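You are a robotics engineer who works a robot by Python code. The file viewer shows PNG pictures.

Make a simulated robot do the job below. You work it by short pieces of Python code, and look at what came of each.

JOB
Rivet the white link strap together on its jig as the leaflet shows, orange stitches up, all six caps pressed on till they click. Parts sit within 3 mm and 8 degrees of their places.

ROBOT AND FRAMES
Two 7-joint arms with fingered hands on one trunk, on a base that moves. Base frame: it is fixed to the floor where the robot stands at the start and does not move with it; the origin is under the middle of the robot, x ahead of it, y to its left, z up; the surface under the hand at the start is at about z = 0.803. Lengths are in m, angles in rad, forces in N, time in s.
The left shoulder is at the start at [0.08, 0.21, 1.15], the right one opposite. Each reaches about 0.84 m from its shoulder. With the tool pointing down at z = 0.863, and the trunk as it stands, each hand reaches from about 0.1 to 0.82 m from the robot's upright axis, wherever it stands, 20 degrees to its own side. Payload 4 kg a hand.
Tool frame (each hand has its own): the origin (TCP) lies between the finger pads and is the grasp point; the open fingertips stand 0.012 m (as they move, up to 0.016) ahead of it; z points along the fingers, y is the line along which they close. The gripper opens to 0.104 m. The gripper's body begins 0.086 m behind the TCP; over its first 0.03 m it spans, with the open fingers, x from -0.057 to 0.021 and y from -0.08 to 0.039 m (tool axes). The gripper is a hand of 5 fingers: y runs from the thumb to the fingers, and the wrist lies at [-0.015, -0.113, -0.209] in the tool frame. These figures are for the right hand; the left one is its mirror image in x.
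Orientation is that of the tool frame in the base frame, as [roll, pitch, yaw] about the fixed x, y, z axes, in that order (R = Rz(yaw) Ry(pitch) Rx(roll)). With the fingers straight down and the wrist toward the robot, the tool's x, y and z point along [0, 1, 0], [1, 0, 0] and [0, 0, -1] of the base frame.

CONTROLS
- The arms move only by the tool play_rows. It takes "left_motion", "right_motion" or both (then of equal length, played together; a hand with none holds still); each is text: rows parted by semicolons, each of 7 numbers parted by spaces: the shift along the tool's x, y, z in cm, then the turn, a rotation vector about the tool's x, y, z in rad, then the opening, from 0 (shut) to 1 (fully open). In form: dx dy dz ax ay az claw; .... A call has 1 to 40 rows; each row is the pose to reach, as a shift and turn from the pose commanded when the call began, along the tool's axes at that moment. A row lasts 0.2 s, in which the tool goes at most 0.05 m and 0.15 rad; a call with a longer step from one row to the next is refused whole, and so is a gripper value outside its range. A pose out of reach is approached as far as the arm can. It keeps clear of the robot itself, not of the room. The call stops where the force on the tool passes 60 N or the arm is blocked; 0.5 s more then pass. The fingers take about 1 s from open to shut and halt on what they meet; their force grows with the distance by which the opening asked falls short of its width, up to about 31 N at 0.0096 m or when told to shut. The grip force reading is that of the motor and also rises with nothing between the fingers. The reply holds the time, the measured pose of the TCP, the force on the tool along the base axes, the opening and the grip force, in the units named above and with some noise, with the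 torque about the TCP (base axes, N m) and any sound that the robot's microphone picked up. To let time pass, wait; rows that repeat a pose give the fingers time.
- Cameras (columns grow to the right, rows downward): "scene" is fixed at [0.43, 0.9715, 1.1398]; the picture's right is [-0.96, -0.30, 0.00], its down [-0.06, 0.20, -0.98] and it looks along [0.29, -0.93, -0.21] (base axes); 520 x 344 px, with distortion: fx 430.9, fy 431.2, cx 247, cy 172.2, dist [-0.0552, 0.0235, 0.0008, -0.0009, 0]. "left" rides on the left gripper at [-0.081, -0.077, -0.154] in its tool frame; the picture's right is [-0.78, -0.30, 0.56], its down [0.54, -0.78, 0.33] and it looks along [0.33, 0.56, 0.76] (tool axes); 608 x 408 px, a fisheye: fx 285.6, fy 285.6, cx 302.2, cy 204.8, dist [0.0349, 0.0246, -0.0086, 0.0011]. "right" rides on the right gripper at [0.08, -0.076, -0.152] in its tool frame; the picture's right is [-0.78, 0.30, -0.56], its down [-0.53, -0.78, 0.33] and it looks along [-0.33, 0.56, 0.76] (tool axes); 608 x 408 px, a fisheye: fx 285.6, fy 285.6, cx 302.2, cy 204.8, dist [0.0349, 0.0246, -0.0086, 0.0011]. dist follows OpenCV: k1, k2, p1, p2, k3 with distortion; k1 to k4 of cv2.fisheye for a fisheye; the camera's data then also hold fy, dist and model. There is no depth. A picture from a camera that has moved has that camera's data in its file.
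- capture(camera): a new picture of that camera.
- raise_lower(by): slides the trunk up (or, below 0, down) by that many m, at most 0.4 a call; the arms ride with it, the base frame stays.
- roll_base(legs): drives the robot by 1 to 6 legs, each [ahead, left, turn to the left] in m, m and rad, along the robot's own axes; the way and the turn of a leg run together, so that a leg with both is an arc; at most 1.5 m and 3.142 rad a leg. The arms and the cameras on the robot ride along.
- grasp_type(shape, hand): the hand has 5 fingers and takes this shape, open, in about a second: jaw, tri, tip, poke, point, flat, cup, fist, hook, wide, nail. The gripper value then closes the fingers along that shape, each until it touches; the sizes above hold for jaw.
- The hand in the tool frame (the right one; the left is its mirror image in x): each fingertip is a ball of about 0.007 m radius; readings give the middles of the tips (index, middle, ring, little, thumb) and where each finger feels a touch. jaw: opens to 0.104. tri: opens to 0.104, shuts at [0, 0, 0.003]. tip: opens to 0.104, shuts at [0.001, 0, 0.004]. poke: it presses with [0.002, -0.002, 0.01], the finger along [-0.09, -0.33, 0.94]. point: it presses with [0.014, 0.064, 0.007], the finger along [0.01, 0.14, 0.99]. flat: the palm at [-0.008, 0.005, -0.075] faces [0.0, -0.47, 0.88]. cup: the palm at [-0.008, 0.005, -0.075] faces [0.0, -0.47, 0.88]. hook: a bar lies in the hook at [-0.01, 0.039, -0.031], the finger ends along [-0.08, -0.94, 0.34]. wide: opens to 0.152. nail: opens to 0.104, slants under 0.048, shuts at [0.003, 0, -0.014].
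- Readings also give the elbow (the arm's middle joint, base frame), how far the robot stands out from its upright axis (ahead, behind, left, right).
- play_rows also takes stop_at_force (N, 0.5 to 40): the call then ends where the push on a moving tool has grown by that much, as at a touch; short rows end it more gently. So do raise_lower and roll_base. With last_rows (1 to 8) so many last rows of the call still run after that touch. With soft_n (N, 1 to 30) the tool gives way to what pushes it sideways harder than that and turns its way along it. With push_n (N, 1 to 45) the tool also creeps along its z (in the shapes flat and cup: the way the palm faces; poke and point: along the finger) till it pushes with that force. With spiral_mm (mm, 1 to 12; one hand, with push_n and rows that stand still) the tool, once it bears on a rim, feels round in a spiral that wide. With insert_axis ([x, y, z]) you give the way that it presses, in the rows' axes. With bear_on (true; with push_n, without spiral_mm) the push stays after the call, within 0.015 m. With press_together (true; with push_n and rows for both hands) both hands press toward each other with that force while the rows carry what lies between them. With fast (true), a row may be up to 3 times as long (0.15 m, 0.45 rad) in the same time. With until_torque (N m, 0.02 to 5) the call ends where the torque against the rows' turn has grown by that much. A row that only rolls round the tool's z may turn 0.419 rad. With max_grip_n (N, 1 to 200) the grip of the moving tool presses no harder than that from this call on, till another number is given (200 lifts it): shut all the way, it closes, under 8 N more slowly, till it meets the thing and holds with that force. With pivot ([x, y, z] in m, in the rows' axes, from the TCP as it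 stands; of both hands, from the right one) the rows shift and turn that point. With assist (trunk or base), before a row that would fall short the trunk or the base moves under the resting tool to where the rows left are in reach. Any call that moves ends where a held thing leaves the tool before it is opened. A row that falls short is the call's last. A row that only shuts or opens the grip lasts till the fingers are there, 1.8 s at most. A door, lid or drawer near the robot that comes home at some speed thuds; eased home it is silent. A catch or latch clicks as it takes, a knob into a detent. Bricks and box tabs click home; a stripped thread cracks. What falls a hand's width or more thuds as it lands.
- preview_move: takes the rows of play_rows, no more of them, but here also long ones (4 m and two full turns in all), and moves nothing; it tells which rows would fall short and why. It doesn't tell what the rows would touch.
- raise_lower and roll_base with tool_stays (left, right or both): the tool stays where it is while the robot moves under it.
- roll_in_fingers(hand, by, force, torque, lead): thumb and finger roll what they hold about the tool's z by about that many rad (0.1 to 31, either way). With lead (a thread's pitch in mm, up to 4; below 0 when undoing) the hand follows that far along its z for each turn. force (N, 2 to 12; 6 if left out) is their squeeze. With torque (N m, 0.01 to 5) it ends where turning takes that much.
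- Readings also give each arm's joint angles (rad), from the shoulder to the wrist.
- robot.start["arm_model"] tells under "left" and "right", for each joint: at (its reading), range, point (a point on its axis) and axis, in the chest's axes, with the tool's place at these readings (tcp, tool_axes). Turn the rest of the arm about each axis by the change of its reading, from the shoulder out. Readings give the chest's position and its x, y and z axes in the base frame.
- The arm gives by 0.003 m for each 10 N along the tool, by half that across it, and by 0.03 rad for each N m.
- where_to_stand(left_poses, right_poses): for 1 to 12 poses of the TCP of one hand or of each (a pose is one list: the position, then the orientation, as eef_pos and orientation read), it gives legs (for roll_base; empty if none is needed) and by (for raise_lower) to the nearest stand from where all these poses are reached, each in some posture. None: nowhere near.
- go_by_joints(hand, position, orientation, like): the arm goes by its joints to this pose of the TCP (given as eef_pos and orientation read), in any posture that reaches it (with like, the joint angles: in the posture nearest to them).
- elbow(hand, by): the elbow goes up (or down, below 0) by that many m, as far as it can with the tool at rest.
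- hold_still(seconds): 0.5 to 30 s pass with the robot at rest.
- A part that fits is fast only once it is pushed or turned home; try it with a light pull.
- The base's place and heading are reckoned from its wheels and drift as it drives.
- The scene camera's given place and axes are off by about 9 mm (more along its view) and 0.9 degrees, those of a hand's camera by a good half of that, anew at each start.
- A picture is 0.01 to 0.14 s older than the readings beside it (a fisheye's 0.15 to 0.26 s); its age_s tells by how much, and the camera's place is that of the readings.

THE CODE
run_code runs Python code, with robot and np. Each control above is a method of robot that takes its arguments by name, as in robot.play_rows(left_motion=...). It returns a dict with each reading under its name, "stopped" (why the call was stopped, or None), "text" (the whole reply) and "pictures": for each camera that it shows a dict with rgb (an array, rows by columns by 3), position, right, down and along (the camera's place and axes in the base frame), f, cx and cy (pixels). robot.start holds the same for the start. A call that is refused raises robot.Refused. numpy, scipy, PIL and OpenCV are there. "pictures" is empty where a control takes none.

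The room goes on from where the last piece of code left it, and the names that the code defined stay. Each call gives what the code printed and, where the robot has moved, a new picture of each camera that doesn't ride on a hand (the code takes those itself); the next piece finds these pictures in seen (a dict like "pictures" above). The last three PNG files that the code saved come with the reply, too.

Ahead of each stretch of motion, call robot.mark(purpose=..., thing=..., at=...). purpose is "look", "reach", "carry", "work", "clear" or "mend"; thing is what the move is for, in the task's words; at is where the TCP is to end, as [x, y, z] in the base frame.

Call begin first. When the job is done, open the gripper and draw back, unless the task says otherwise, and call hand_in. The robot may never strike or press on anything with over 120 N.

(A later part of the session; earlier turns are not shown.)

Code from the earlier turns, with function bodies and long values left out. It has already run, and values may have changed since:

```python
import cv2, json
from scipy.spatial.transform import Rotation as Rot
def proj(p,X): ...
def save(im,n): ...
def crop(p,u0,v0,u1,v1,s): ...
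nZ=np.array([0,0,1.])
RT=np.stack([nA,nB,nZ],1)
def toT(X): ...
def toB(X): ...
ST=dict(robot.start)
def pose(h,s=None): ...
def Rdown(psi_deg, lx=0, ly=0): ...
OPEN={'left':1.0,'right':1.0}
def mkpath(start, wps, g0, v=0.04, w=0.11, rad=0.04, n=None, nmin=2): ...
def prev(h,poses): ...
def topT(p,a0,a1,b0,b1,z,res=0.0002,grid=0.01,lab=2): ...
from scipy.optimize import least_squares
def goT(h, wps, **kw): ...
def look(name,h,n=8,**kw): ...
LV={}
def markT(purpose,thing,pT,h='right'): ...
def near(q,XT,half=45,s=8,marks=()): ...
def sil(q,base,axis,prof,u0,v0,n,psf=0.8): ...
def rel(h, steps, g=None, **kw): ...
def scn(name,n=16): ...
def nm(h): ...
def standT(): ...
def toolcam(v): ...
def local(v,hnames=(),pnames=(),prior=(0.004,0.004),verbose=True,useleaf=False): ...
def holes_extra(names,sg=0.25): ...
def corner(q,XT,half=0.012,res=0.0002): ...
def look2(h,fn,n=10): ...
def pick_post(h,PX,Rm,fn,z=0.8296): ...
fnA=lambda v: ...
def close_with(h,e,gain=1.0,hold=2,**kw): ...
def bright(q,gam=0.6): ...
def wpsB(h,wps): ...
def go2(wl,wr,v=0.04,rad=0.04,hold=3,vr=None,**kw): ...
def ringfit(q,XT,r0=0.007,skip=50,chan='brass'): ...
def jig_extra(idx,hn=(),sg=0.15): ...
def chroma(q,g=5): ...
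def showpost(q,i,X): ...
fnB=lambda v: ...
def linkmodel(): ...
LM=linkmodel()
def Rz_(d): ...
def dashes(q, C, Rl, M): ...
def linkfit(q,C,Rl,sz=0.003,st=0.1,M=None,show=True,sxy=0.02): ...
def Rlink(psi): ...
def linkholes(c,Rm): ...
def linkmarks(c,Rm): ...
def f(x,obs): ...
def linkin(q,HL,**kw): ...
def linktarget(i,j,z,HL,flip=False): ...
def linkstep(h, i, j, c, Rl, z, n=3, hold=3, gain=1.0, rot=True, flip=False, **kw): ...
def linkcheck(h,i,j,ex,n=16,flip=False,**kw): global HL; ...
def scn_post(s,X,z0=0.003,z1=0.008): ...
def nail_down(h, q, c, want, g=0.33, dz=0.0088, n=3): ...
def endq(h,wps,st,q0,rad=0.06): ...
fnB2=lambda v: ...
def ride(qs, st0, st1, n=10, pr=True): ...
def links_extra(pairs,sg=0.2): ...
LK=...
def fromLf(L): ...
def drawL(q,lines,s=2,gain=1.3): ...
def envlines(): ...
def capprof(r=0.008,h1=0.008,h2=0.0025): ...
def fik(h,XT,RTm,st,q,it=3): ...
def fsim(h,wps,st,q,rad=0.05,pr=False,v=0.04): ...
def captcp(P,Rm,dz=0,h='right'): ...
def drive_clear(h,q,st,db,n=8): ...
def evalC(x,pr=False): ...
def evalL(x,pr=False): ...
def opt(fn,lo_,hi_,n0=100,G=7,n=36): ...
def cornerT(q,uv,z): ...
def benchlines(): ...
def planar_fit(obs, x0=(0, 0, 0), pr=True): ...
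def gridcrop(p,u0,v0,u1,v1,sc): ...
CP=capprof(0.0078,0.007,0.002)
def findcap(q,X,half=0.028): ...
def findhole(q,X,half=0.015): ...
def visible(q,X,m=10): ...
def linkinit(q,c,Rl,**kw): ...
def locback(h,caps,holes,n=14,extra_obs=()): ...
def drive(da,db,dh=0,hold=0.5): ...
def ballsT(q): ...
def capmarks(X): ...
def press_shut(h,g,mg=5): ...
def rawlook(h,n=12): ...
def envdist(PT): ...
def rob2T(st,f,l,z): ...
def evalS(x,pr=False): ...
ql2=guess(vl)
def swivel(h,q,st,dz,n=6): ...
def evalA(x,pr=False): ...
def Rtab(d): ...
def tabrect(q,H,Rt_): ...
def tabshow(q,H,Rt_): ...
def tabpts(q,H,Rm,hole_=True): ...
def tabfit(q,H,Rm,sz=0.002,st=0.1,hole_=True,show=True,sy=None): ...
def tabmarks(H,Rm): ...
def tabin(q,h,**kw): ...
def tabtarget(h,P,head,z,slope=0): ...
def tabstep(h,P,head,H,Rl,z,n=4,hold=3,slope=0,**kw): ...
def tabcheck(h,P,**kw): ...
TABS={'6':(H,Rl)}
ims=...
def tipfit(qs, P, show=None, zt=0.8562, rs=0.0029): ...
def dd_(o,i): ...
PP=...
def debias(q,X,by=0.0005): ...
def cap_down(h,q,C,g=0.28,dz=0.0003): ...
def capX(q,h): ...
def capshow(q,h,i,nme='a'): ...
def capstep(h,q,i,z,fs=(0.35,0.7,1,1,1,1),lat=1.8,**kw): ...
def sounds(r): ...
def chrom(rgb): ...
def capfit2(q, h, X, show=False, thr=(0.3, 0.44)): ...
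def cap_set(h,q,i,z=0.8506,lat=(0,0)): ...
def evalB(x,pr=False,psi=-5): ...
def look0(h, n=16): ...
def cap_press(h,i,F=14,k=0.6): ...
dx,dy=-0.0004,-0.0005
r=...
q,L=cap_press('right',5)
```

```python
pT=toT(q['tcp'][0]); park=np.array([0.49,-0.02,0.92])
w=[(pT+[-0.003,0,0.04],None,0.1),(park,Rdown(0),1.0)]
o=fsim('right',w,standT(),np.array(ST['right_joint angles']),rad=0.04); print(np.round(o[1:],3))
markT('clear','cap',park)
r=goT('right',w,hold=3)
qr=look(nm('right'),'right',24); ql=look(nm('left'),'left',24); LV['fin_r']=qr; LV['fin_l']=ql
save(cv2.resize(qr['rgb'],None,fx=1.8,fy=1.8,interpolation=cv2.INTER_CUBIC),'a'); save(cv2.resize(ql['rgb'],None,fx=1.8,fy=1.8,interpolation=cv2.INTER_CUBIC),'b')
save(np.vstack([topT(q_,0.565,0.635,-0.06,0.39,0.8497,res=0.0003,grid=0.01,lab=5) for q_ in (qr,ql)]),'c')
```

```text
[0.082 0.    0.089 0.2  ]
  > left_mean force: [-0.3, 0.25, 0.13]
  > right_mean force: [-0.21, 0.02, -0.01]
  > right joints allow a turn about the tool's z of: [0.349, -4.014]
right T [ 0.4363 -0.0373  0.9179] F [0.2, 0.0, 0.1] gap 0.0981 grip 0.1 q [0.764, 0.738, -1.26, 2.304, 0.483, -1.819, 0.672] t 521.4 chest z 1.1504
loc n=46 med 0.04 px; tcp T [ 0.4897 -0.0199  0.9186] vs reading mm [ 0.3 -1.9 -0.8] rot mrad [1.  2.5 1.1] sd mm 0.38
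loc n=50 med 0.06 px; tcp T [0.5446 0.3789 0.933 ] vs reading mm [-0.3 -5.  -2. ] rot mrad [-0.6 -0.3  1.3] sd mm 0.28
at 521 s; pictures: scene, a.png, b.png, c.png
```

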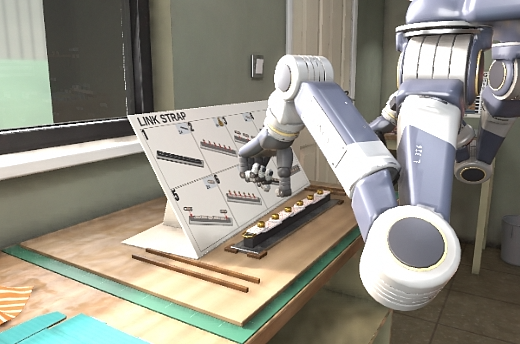

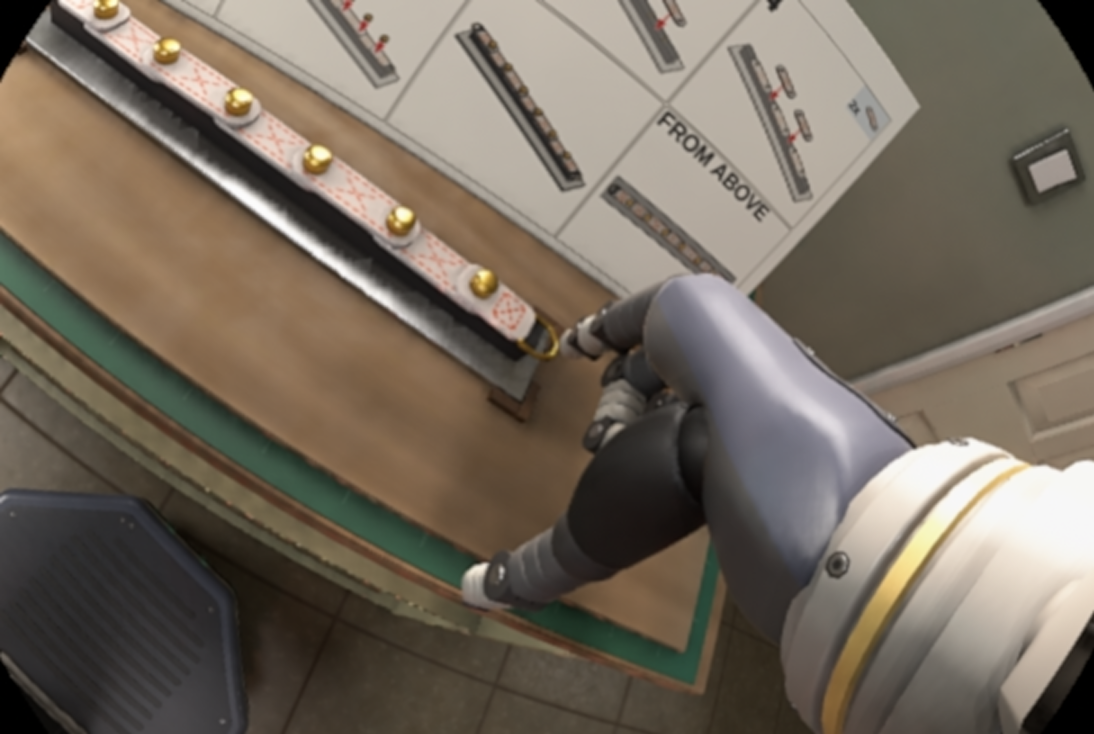

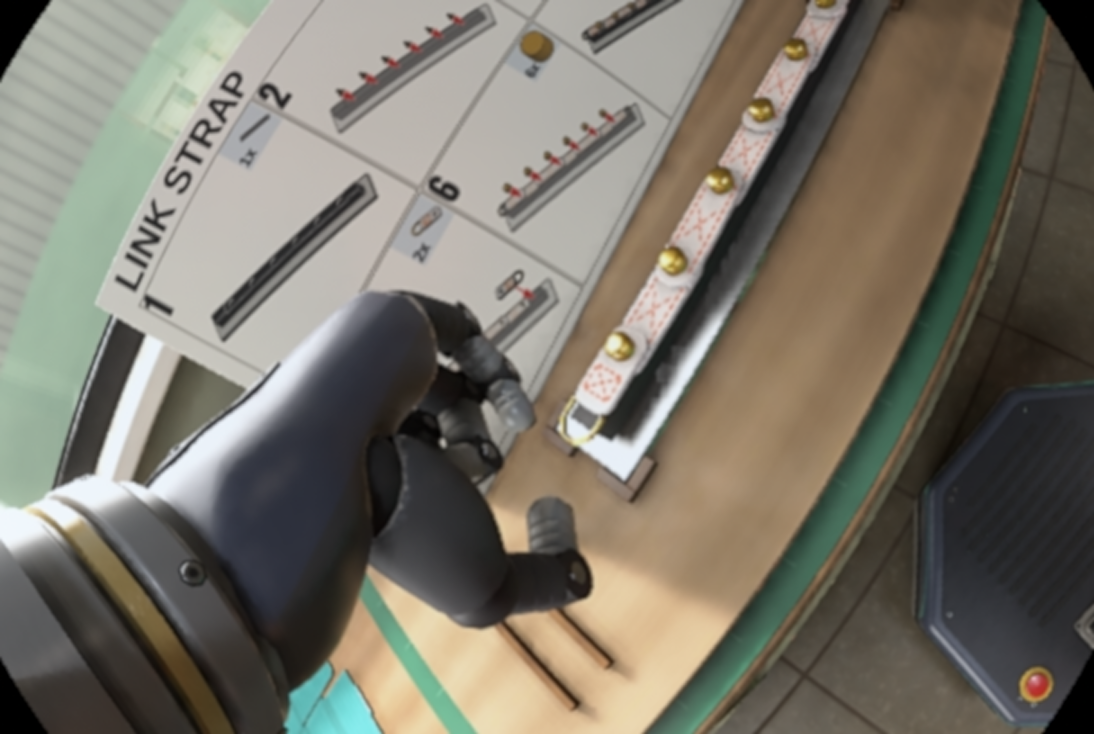

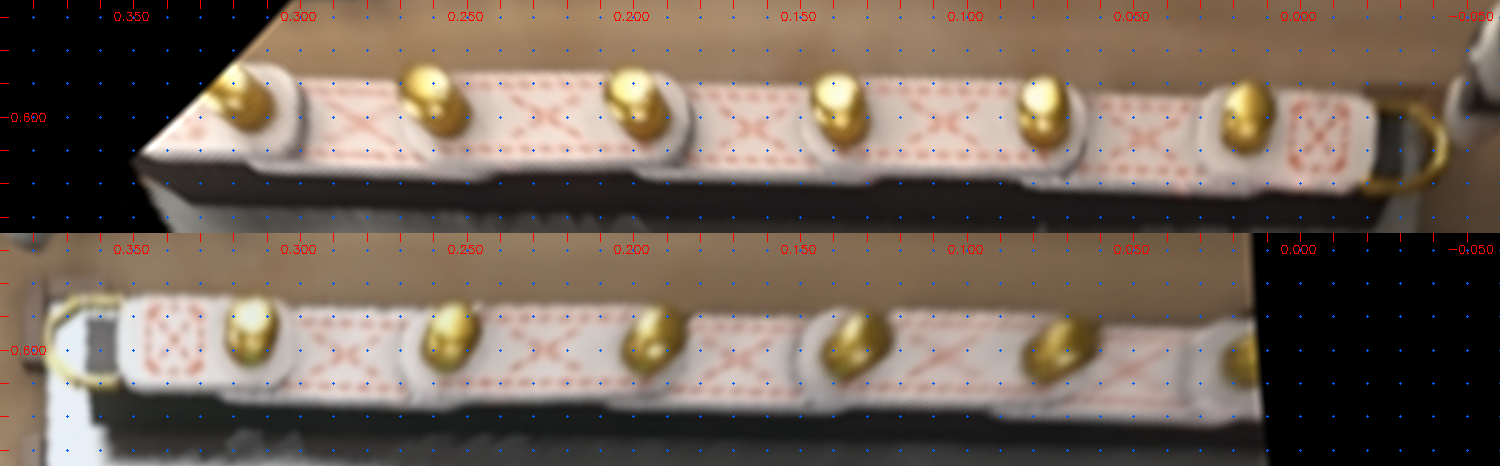

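```python
for key,(cc,Rl_) in [(k,v_) for k,v_ in LK.items() if isinstance(k,tuple)]:
    q_=ql if cc[1]>0.2 else qr
    print(key,end=' '); linkfit(q_,cc,Rl_,sz=0.002,st=0.05)
tabfit(ql,*TABS['1'],hole_=False,st=0.05); tabfit(qr,*TABS['6'],hole_=False,st=0.05)
def capfit3(qs,X):
    half=20; D=[]
    for q_ in qs:
        u=proj(q_,toB(X+[0,0,0.004]))
        if not(half<u[0]<608-half and half<u[1]<408-half): continue
        u0,v0=int(u[0])-half,int(u[1])-half; rgb=q_['rgbf'][v0:v0+2*half,u0:u0+2*half]; m=sil(q_,toB(X),nZ,CP,u0,v0,2*half)
        ob=np.maximum(np.clip((chrom(rgb)-0.2)/0.2,0,1),cv2.erode((m>0.9).astype(np.uint8),np.ones((5,5),np.uint8))); w=cv2.dilate((m>0.2).astype(np.uint8),np.ones((5,5),np.uint8)); D.append((q_,u0,v0,ob,w))
    if len(D)<2: return None
    f=lambda x:np.concatenate([((sil(q_,toB(X+x*1e-3),nZ,CP,u0,v0,2*half)-ob)*w).ravel() for q_,u0,v0,ob,w in D]); x=np.zeros(3)
    for it in range(8):
        r=f(x); J=np.stack([(f(x+0.15*e)-f(x-0.15*e))/0.3 for e in np.eye(3)],1); x=x-np.linalg.solve(J.T@J+0.05*np.eye(3),J.T@r)
    return X+x*1e-3
for i in range(6): 
    o=capfit3([qr,ql]+([LV['park2']] if i<3 else []),np.r_[PP[i][:2],0.8497]); print('cap',i+1,None if o is None else o.round(4))
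s=scn('s_fin',24); u=proj(s,toB(np.array([0.6,0.17,0.85]))).astype(int)
save(crop(s,u[0]-60,u[1]-35,u[0]+55,u[1]+50,9),'a')
k=[k for k in LV if k.startswith('r') and 'tcp' in LV[k] and abs(toT(LV[k]['tcp'][0])[0]-0.7305)<0.003 and abs(toT(LV[k]['tcp'][0])[1]+0.24)<0.003][0]
save(crop(LV[k],0,0,260,180,5),'b')
save(np.hstack([near(qr,np.r_[PP[i][:2],0.853],half=18,s=8,marks=capmarks(np.r_[PP[i][:2],0.8497])) for i in range(1,6)]),'c')
```

```text
(0, 1) link n=14 med 0.14 px C [0.5996 0.2861 0.848 ] yaw -2.92 slope long -0.9 across 1.8 sd [0.64 0.23 0.96] [0.6 0.6 0.3]
(2, 3) link n=9 med 0.18 px C [0.5956 0.1639 0.8508] yaw -1.15 slope long 1.0 across 4.3 sd [0.96 0.49 1.16] [0.5 0.7 0.4]
(4, 5) link n=11 med 0.24 px C [0.5899 0.0474 0.8544] yaw -3.14 slope long -0.5 across 2.0 sd [1.05 0.12 1.32] [0.7 0.8 0.4]
(3, 4) link n=14 med 0.13 px C [0.5958 0.1065 0.8527] yaw -0.46 slope long 1.0 across 1.3 sd [0.77 0.19 0.94] [0.5 0.5 0.3]
(1, 2) link n=10 med 0.08 px C [0.597  0.2289 0.8543] yaw 0.45 slope long 0.4 across 0.4 sd [1.   0.77 1.54] [0.7 0.7 0.3]
tab n=8 med 0.33 px hole [0.604  0.3144 0.8484] mid z 0.8475 ring heading 89.08 slope to ring -2.1 across -0.0 sd [1.3  0.11 1.89] [1.6 1.5 1. ] hole res None
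tab n=12 med 0.32 px hole [0.5982 0.0168 0.8474] mid z 0.8467 ring heading -94.01 slope to ring -1.9 across 1.6 sd [1.84 0.69 2.28] [1.3 1.2 0.6] hole res None
cap 1 [0.6035 0.3151 0.8497]
cap 2 [0.6014 0.2563 0.8504]
cap 3 [0.6002 0.1964 0.8504]
cap 4 [0.5987 0.1365 0.8503]
cap 5 [0.5978 0.0763 0.8502]
cap 6 None
crop origin 74 11 scale 8
crop origin 115 39 scale 8
crop origin 157 70 scale 8
crop origin 203 105 scale 8
crop origin 249 139 scale 8
at 521 s; pictures: a.png, b.png, c.png
```

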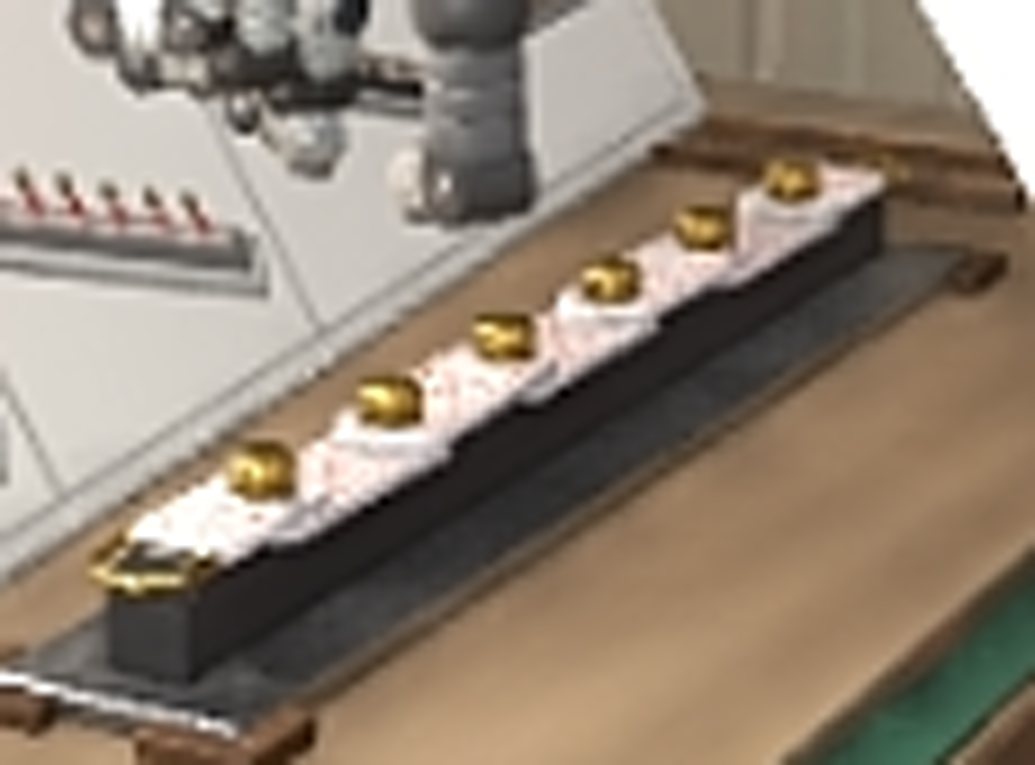

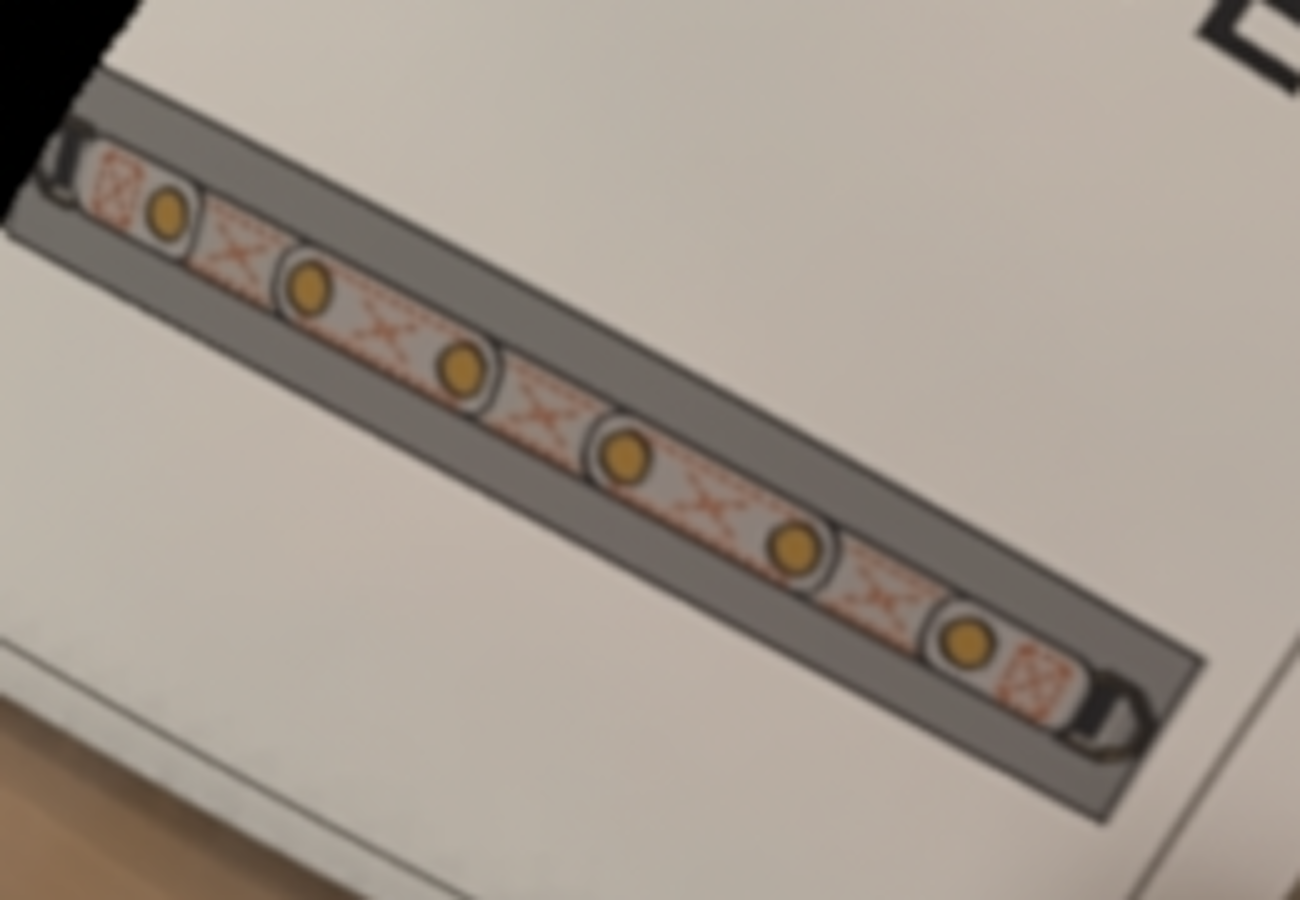

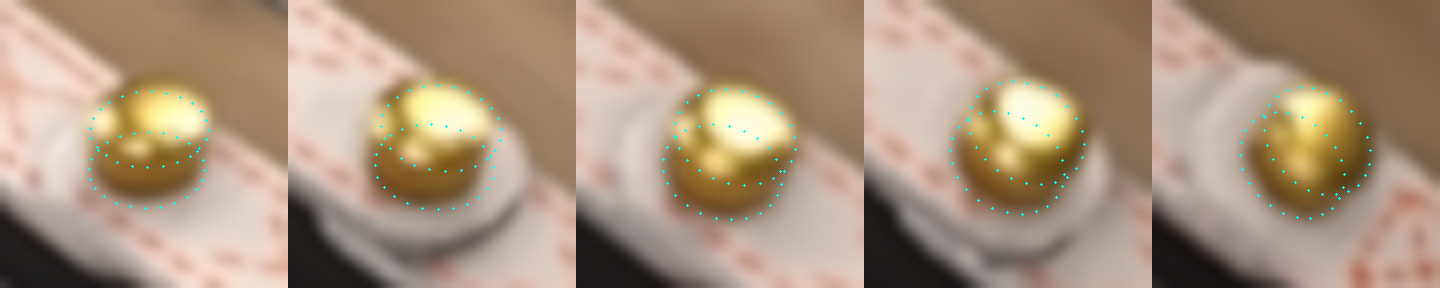

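```python
views=[qr,ql,LV['set5'],LV['set4'],LV['set3'],LV['set1'],LV['set0']]
def linkfit2(qs,C0,R0_):
    x=np.zeros(6); T=lambda x:(C0+x[:3],Rot.from_rotvec(x[3:]).as_matrix()@R0_)
    for it in range(2):
        D=[(q_,*dashes(q_,*T(x),LM)) for q_ in qs]; D=[d for d in D if len(d[1])>=3]
        f=lambda x:np.concatenate([((proj(q_,(T(x)[0]+P@T(x)[1].T)@RT.T)-U)/0.15).ravel() for q_,P,U in D])
        x=least_squares(f,x,loss='soft_l1',x_scale=[.001]*3+[.03]*3).x
    c,Rm=T(x); return len(D),c.round(4),round(np.degrees(np.arctan2(-Rm[0,0],Rm[1,0])),1),np.degrees(np.arcsin(Rm[2,:2])).round(1)
for key in [(0,1),(1,2),(2,3),(3,4),(4,5)]: print(key,linkfit2(views if key[0]>1 else [qr,ql,LV['park2'],LV['set3']],*LK[key]))
kk=[k for k in LV if k.startswith('r') and 'tcp' in LV[k]][-3:]; print(kk)
X6=np.r_[PP[5][:2],0.8503]
for nme,q_ in (('fin',qr),): print(capfit2(q_,'right',X6,thr=(0.2,0.4)))
for i in range(1,5): capfit2(qr,'right',np.r_[PP[i][:2],0.8503],thr=(0.2,0.4))
print(tabfit(qr,np.r_[TABS['6'][0][:2],0.8497],Rtab(TABS['6'][1][:,0]),hole_=False,sz=1e-4,st=1e-3)[0]); print(tabfit(ql,np.r_[TABS['1'][0][:2],0.8497],Rtab(TABS['1'][1][:,0]),hole_=False,sz=1e-4,st=1e-3)[0])
```

```text
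(0, 1) (4, array([0.6015, 0.2855, 0.8456]), np.float64(-2.1), array([0.3, 0.7]))
(1, 2) (4, array([0.6002, 0.2265, 0.8496]), np.float64(0.3), array([-0. ,  0.2]))
(2, 3) (7, array([0.5997, 0.166 , 0.846 ]), np.float64(-1.5), array([-0. ,  0.4]))
(3, 4) (6, array([0.5981, 0.1069, 0.8495]), np.float64(-1.4), array([-0., -0.]))
(4, 5) (5, array([0.5966, 0.0466, 0.8456]), np.float64(-2.8), array([-1. ,  0.7]))
['r304', 'r305', 'r306']
shift [ 0.99 -0.47] same height: tool [-0.65  1.24 -0.  ]  same y: tool [-0.36 -0.   -1.51]
(array([-6.50886878e-04,  1.24455941e-03, -4.34302741e-06]), array([-3.59182932e-04, -2.37077377e-20, -1.51355446e-03]))
shift [ 0.16 -1.78] same height: tool [ 1.39  1.99 -0.02]  same y: tool [-0.58  0.   -2.36]
shift [-1.78 -0.77] same height: tool [ 1.35 -0.58 -0.  ]  same y: tool [1.75 0.   0.67]
shift [ 0.04 -0.39] same height: tool [ 0.23  0.43 -0.  ]  same y: tool [ 0.06 -0.   -0.52]
shift [ 0.62 -0.1 ] same height: tool [-0.4   0.58 -0.  ]  same y: tool [-0.44  0.   -0.69]
tab n=12 med 0.39 px hole [0.596  0.0177 0.8497] mid z 0.8497 ring heading -94.53 slope to ring -0.0 across 0.0 sd [0.13 0.09 0.1 ] [0.1 0.1 0.5] hole res None
[0.59597508 0.01766922 0.84969377]
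tab n=8 med 0.34 px hole [0.6028 0.3144 0.8497] mid z 0.8497 ring heading 89.80 slope to ring -0.0 across 0.0 sd [0.13 0.08 0.1 ] [0.1 0.1 0.7] hole res None
[0.60284387 0.31439244 0.84969403]
at 521 s; pictures: none, as the robot has not moved
```

```python
park=np.array([0.48,0.31,0.93]); w=[(park,Rdown(-32),1.0)]
o=fsim('left',w,standT(),np.array(ST['left_joint angles'])); print(np.round(o[1:],3),o[0].round(2))
markT('clear','strap',park,'left')
r=goT('left',w,hold=3)
ql2=look(nm('left'),'left',24); qr2=look(nm('right'),'right',24)
for i in range(6): 
    o=capfit3([qr2,ql2],np.r_[PP[i][:2],0.8503]); print('cap',i+1,None if o is None else o.round(4))
save(cv2.resize(ql2['rgb'],None,fx=1.8,fy=1.8,interpolation=cv2.INTER_CUBIC),'b')
s=scn('s_fin',32); ims=[]
for i in range(6):
    X=np.r_[PP[i][:2],0.8503]; u=proj(s,toB(X+[0,0,0.0045])); u0,v0=int(u[0])-6,int(u[1])-5; rgb=s['rgbf'][v0:v0+11,u0:u0+13]; w_=np.clip(chrom(rgb)-0.3,0,None); J_,I_=np.mgrid[v0:v0+11,u0:u0+13]
    c_=np.array([(I_*w_).sum(),(J_*w_).sum()])/w_.sum(); mm=np.linalg.norm(toB(X)-s['position'])/431*1000; print(i+1,((c_-u)*mm).round(2))
    ims.append(near(s,X+[0,0,0.0045],half=9,s=14,marks=capmarks(X)))
save(np.hstack(ims),'c')
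```

```text
[0.142 0.043 0.074 0.03 ] [ 1.75  0.77 -1.48  2.54  0.93 -1.68  0.3 ]
left hand would fall short: row 3, 4, 5, 6, 7, 8 (row 3: the arm would meet the robot's body; short by 0.009 m and 0.0 rad; the last pose is in reach with the trunk moved by 0.1 m; with assist the robot looks for a place from which the rows are in reach)
left fingertips at the last pose, as now bent (base frame): [[0.5, 0.167, 0.944], [0.49, 0.193, 0.977], [0.499, 0.206, 0.985], [0.506, 0.215, 0.991], [0.469, 0.198, 0.945]]
Traceback (most recent call last):
  File "code304", line 4, in <module>
    r=goT('left',w,hold=3)
  File "code23", line 8, in goT
    return go(h,[(m2b(h,toB(p)),None if Rm is None else Rb(Rm),g) for p,Rm,g in wps],**kw)
  File "code11", line 50, in go
    if 'every row is in reach' not in t: print(t); raise RuntimeError('not in reach')
                                                   ^^^^^^^^^^^^^^^^^^^^^^^^^^^^^^^^^^
RuntimeError: not in reach
at 521 s; pictures: scene
```

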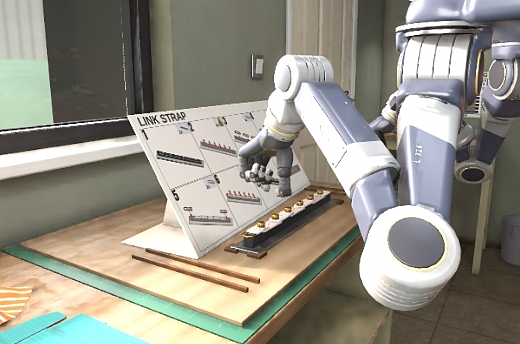

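```python
p0,R0=ql['tcp']; camp=R0.T@(ql['position']-p0); axs={k:R0.T@ql[k] for k in('right','down','along')}
for park,psi in [([0.52,0.40,0.96],-45),([0.51,0.42,0.97],-50),([0.53,0.38,0.97],-45),([0.50,0.44,0.96],-55)]:
    Rm=Rdown(psi); c_=dict(ql); c_['position']=toB(np.array(park))+Rm@camp
    for k in axs: c_[k]=Rm@axs[k]
    w=[(np.array(park),Rm,1.0)]
    t_=prev('left',mkpath(pose('left'),wpsB('left',w),OPEN['left']))
    print(park,psi,proj(c_,toB(np.r_[PP[5][:2],0.854])).round(),proj(c_,toB(np.r_[PP[0][:2],0.854])).round(),np.round(fsim('left',w,standT(),np.array(ST['left_joint angles']))[1:],3),t_[:60].replace('\n',' '))
```

```text
[0.52, 0.4, 0.96] -45 [388.  17.] [327. 189.] [0.146 0.005 0.128 0.03 ] every row is in reach left fingertips at the last pose, as n
[0.51, 0.42, 0.97] -50 [367.  22.] [322. 181.] [0.146 0.014 0.128 0.03 ] every row is in reach left fingertips at the last pose, as n
[0.53, 0.38, 0.97] -45 [394.  29.] [332. 209.] [0.146 0.    0.129 0.076] every row is in reach left fingertips at the last pose, as n
[0.5, 0.44, 0.96] -55 [342.  21.] [307. 170.] [0.145 0.028 0.121 0.03 ] every row is in reach left fingertips at the last pose, as n
at 521 s; pictures: scene
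```

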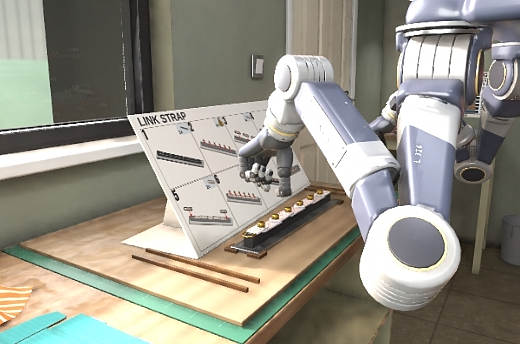

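```python
park=np.array([0.53,0.38,0.975]); w=[(park,Rdown(-47),1.0)]
markT('clear','strap',park,'left')
r=goT('left',w,hold=3)
ql2=look(nm('left'),'left',24); qr2=look(nm('right'),'right',24)
for i in range(6): 
    o=capfit3([qr2,ql2],np.r_[PP[i][:2],0.8503]); print('cap',i+1,None if o is None else o.round(4))
save(cv2.resize(ql2['rgb'],None,fx=1.8,fy=1.8,interpolation=cv2.INTER_CUBIC),'b')
s=scn('s_fin',32); ims=[]
for i in range(6):
    X=np.r_[PP[i][:2],0.8503]; u=proj(s,toB(X+[0,0,0.0045])); u0,v0=int(u[0])-6,int(u[1])-5; rgb=s['rgbf'][v0:v0+11,u0:u0+13]; w_=np.clip(chrom(rgb)-0.3,0,None); J_,I_=np.mgrid[v0:v0+11,u0:u0+13]
    c_=np.array([(I_*w_).sum(),(J_*w_).sum()])/w_.sum(); mm=np.linalg.norm(toB(X)-s['position'])/431*1000; print(i+1,((c_-u)*mm).round(2))
    ims.append(near(s,X+[0,0,0.0045],half=9,s=14,marks=capmarks(X)))
save(np.hstack(ims),'c')
```

```text
> left_mean force: [0.21, 0.0, 0.05]
  > right_mean force: [0.06, -0.01, -0.09]
  > left joints allow a turn about the tool's z of: [2.443, -0.698]
left T [0.4777 0.3646 0.9758] F [0.0, 0.2, 0.1] gap 0.1 grip 0.0 q [1.723, 1.0, -1.04, 2.269, 1.527, -1.677, -0.18] t 524.1 chest z 1.1504
loc n=65 med 0.07 px; tcp T [0.5296 0.3796 0.9748] vs reading mm [-0.5 -4.3 -2.5] rot mrad [-2.2 -0.7  0.9] sd mm 0.28
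loc n=46 med 0.04 px; tcp T [ 0.4899 -0.0198  0.9186] vs reading mm [ 0.3 -1.8 -0.8] rot mrad [0.8 2.6 0.9] sd mm 0.38
cap 1 None
cap 2 [0.6015 0.2563 0.8504]
cap 3 [0.6004 0.1964 0.8502]
cap 4 [0.5989 0.1366 0.85  ]
cap 5 [0.5981 0.0764 0.85  ]
cap 6 [0.597  0.0163 0.8501]
1 [-0.07  1.24]
crop origin 252 214 scale 14
2 [-0.99  1.01]
crop origin 266 206 scale 14
3 [0.2  0.88]
crop origin 278 199 scale 14
4 [-0.15  0.46]
crop origin 290 193 scale 14
5 [ 0.49 -0.32]
crop origin 301 187 scale 14
6 [-1.19  0.49]
crop origin 310 182 scale 14
at 524 s; pictures: scene, b.png, c.png
```

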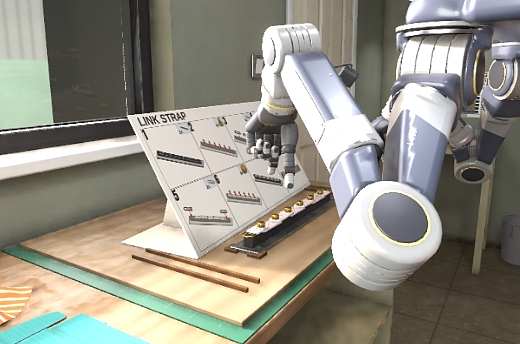

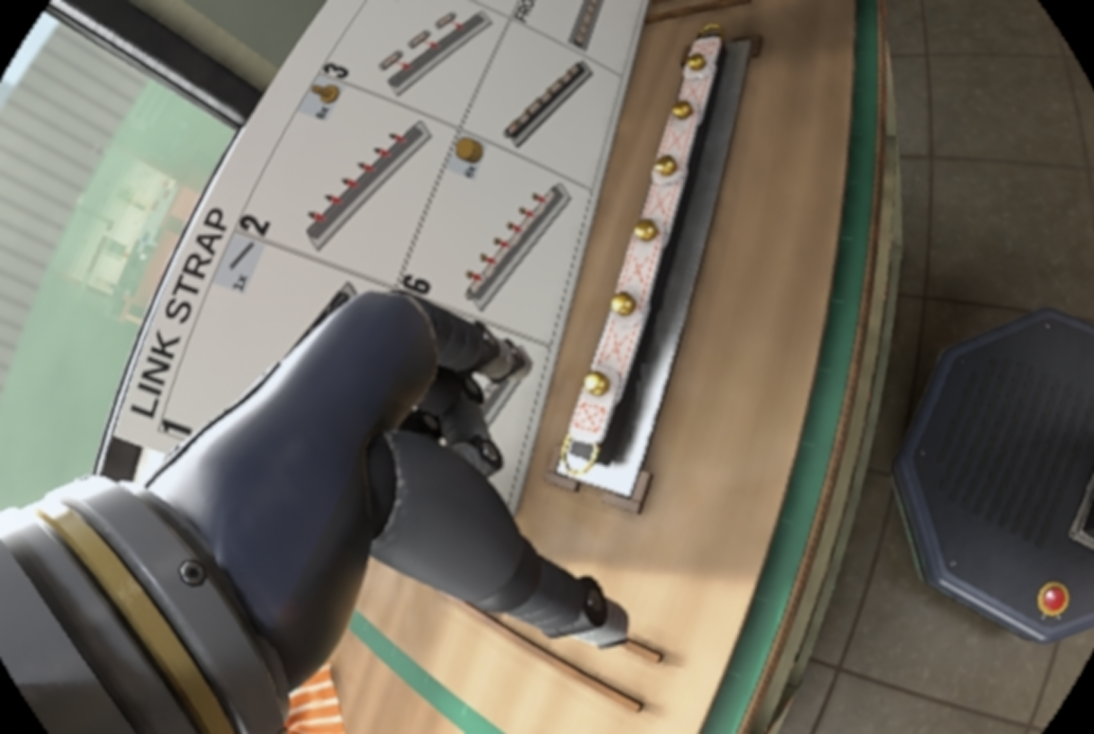

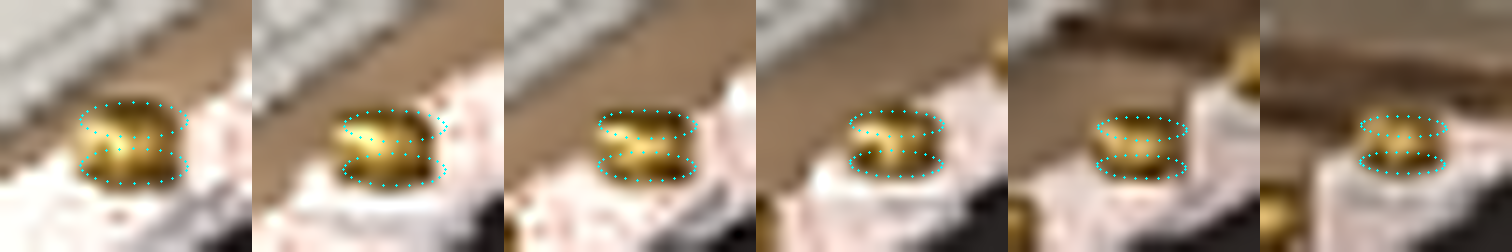

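Request:
hand_in()

```text
Handed in.
```

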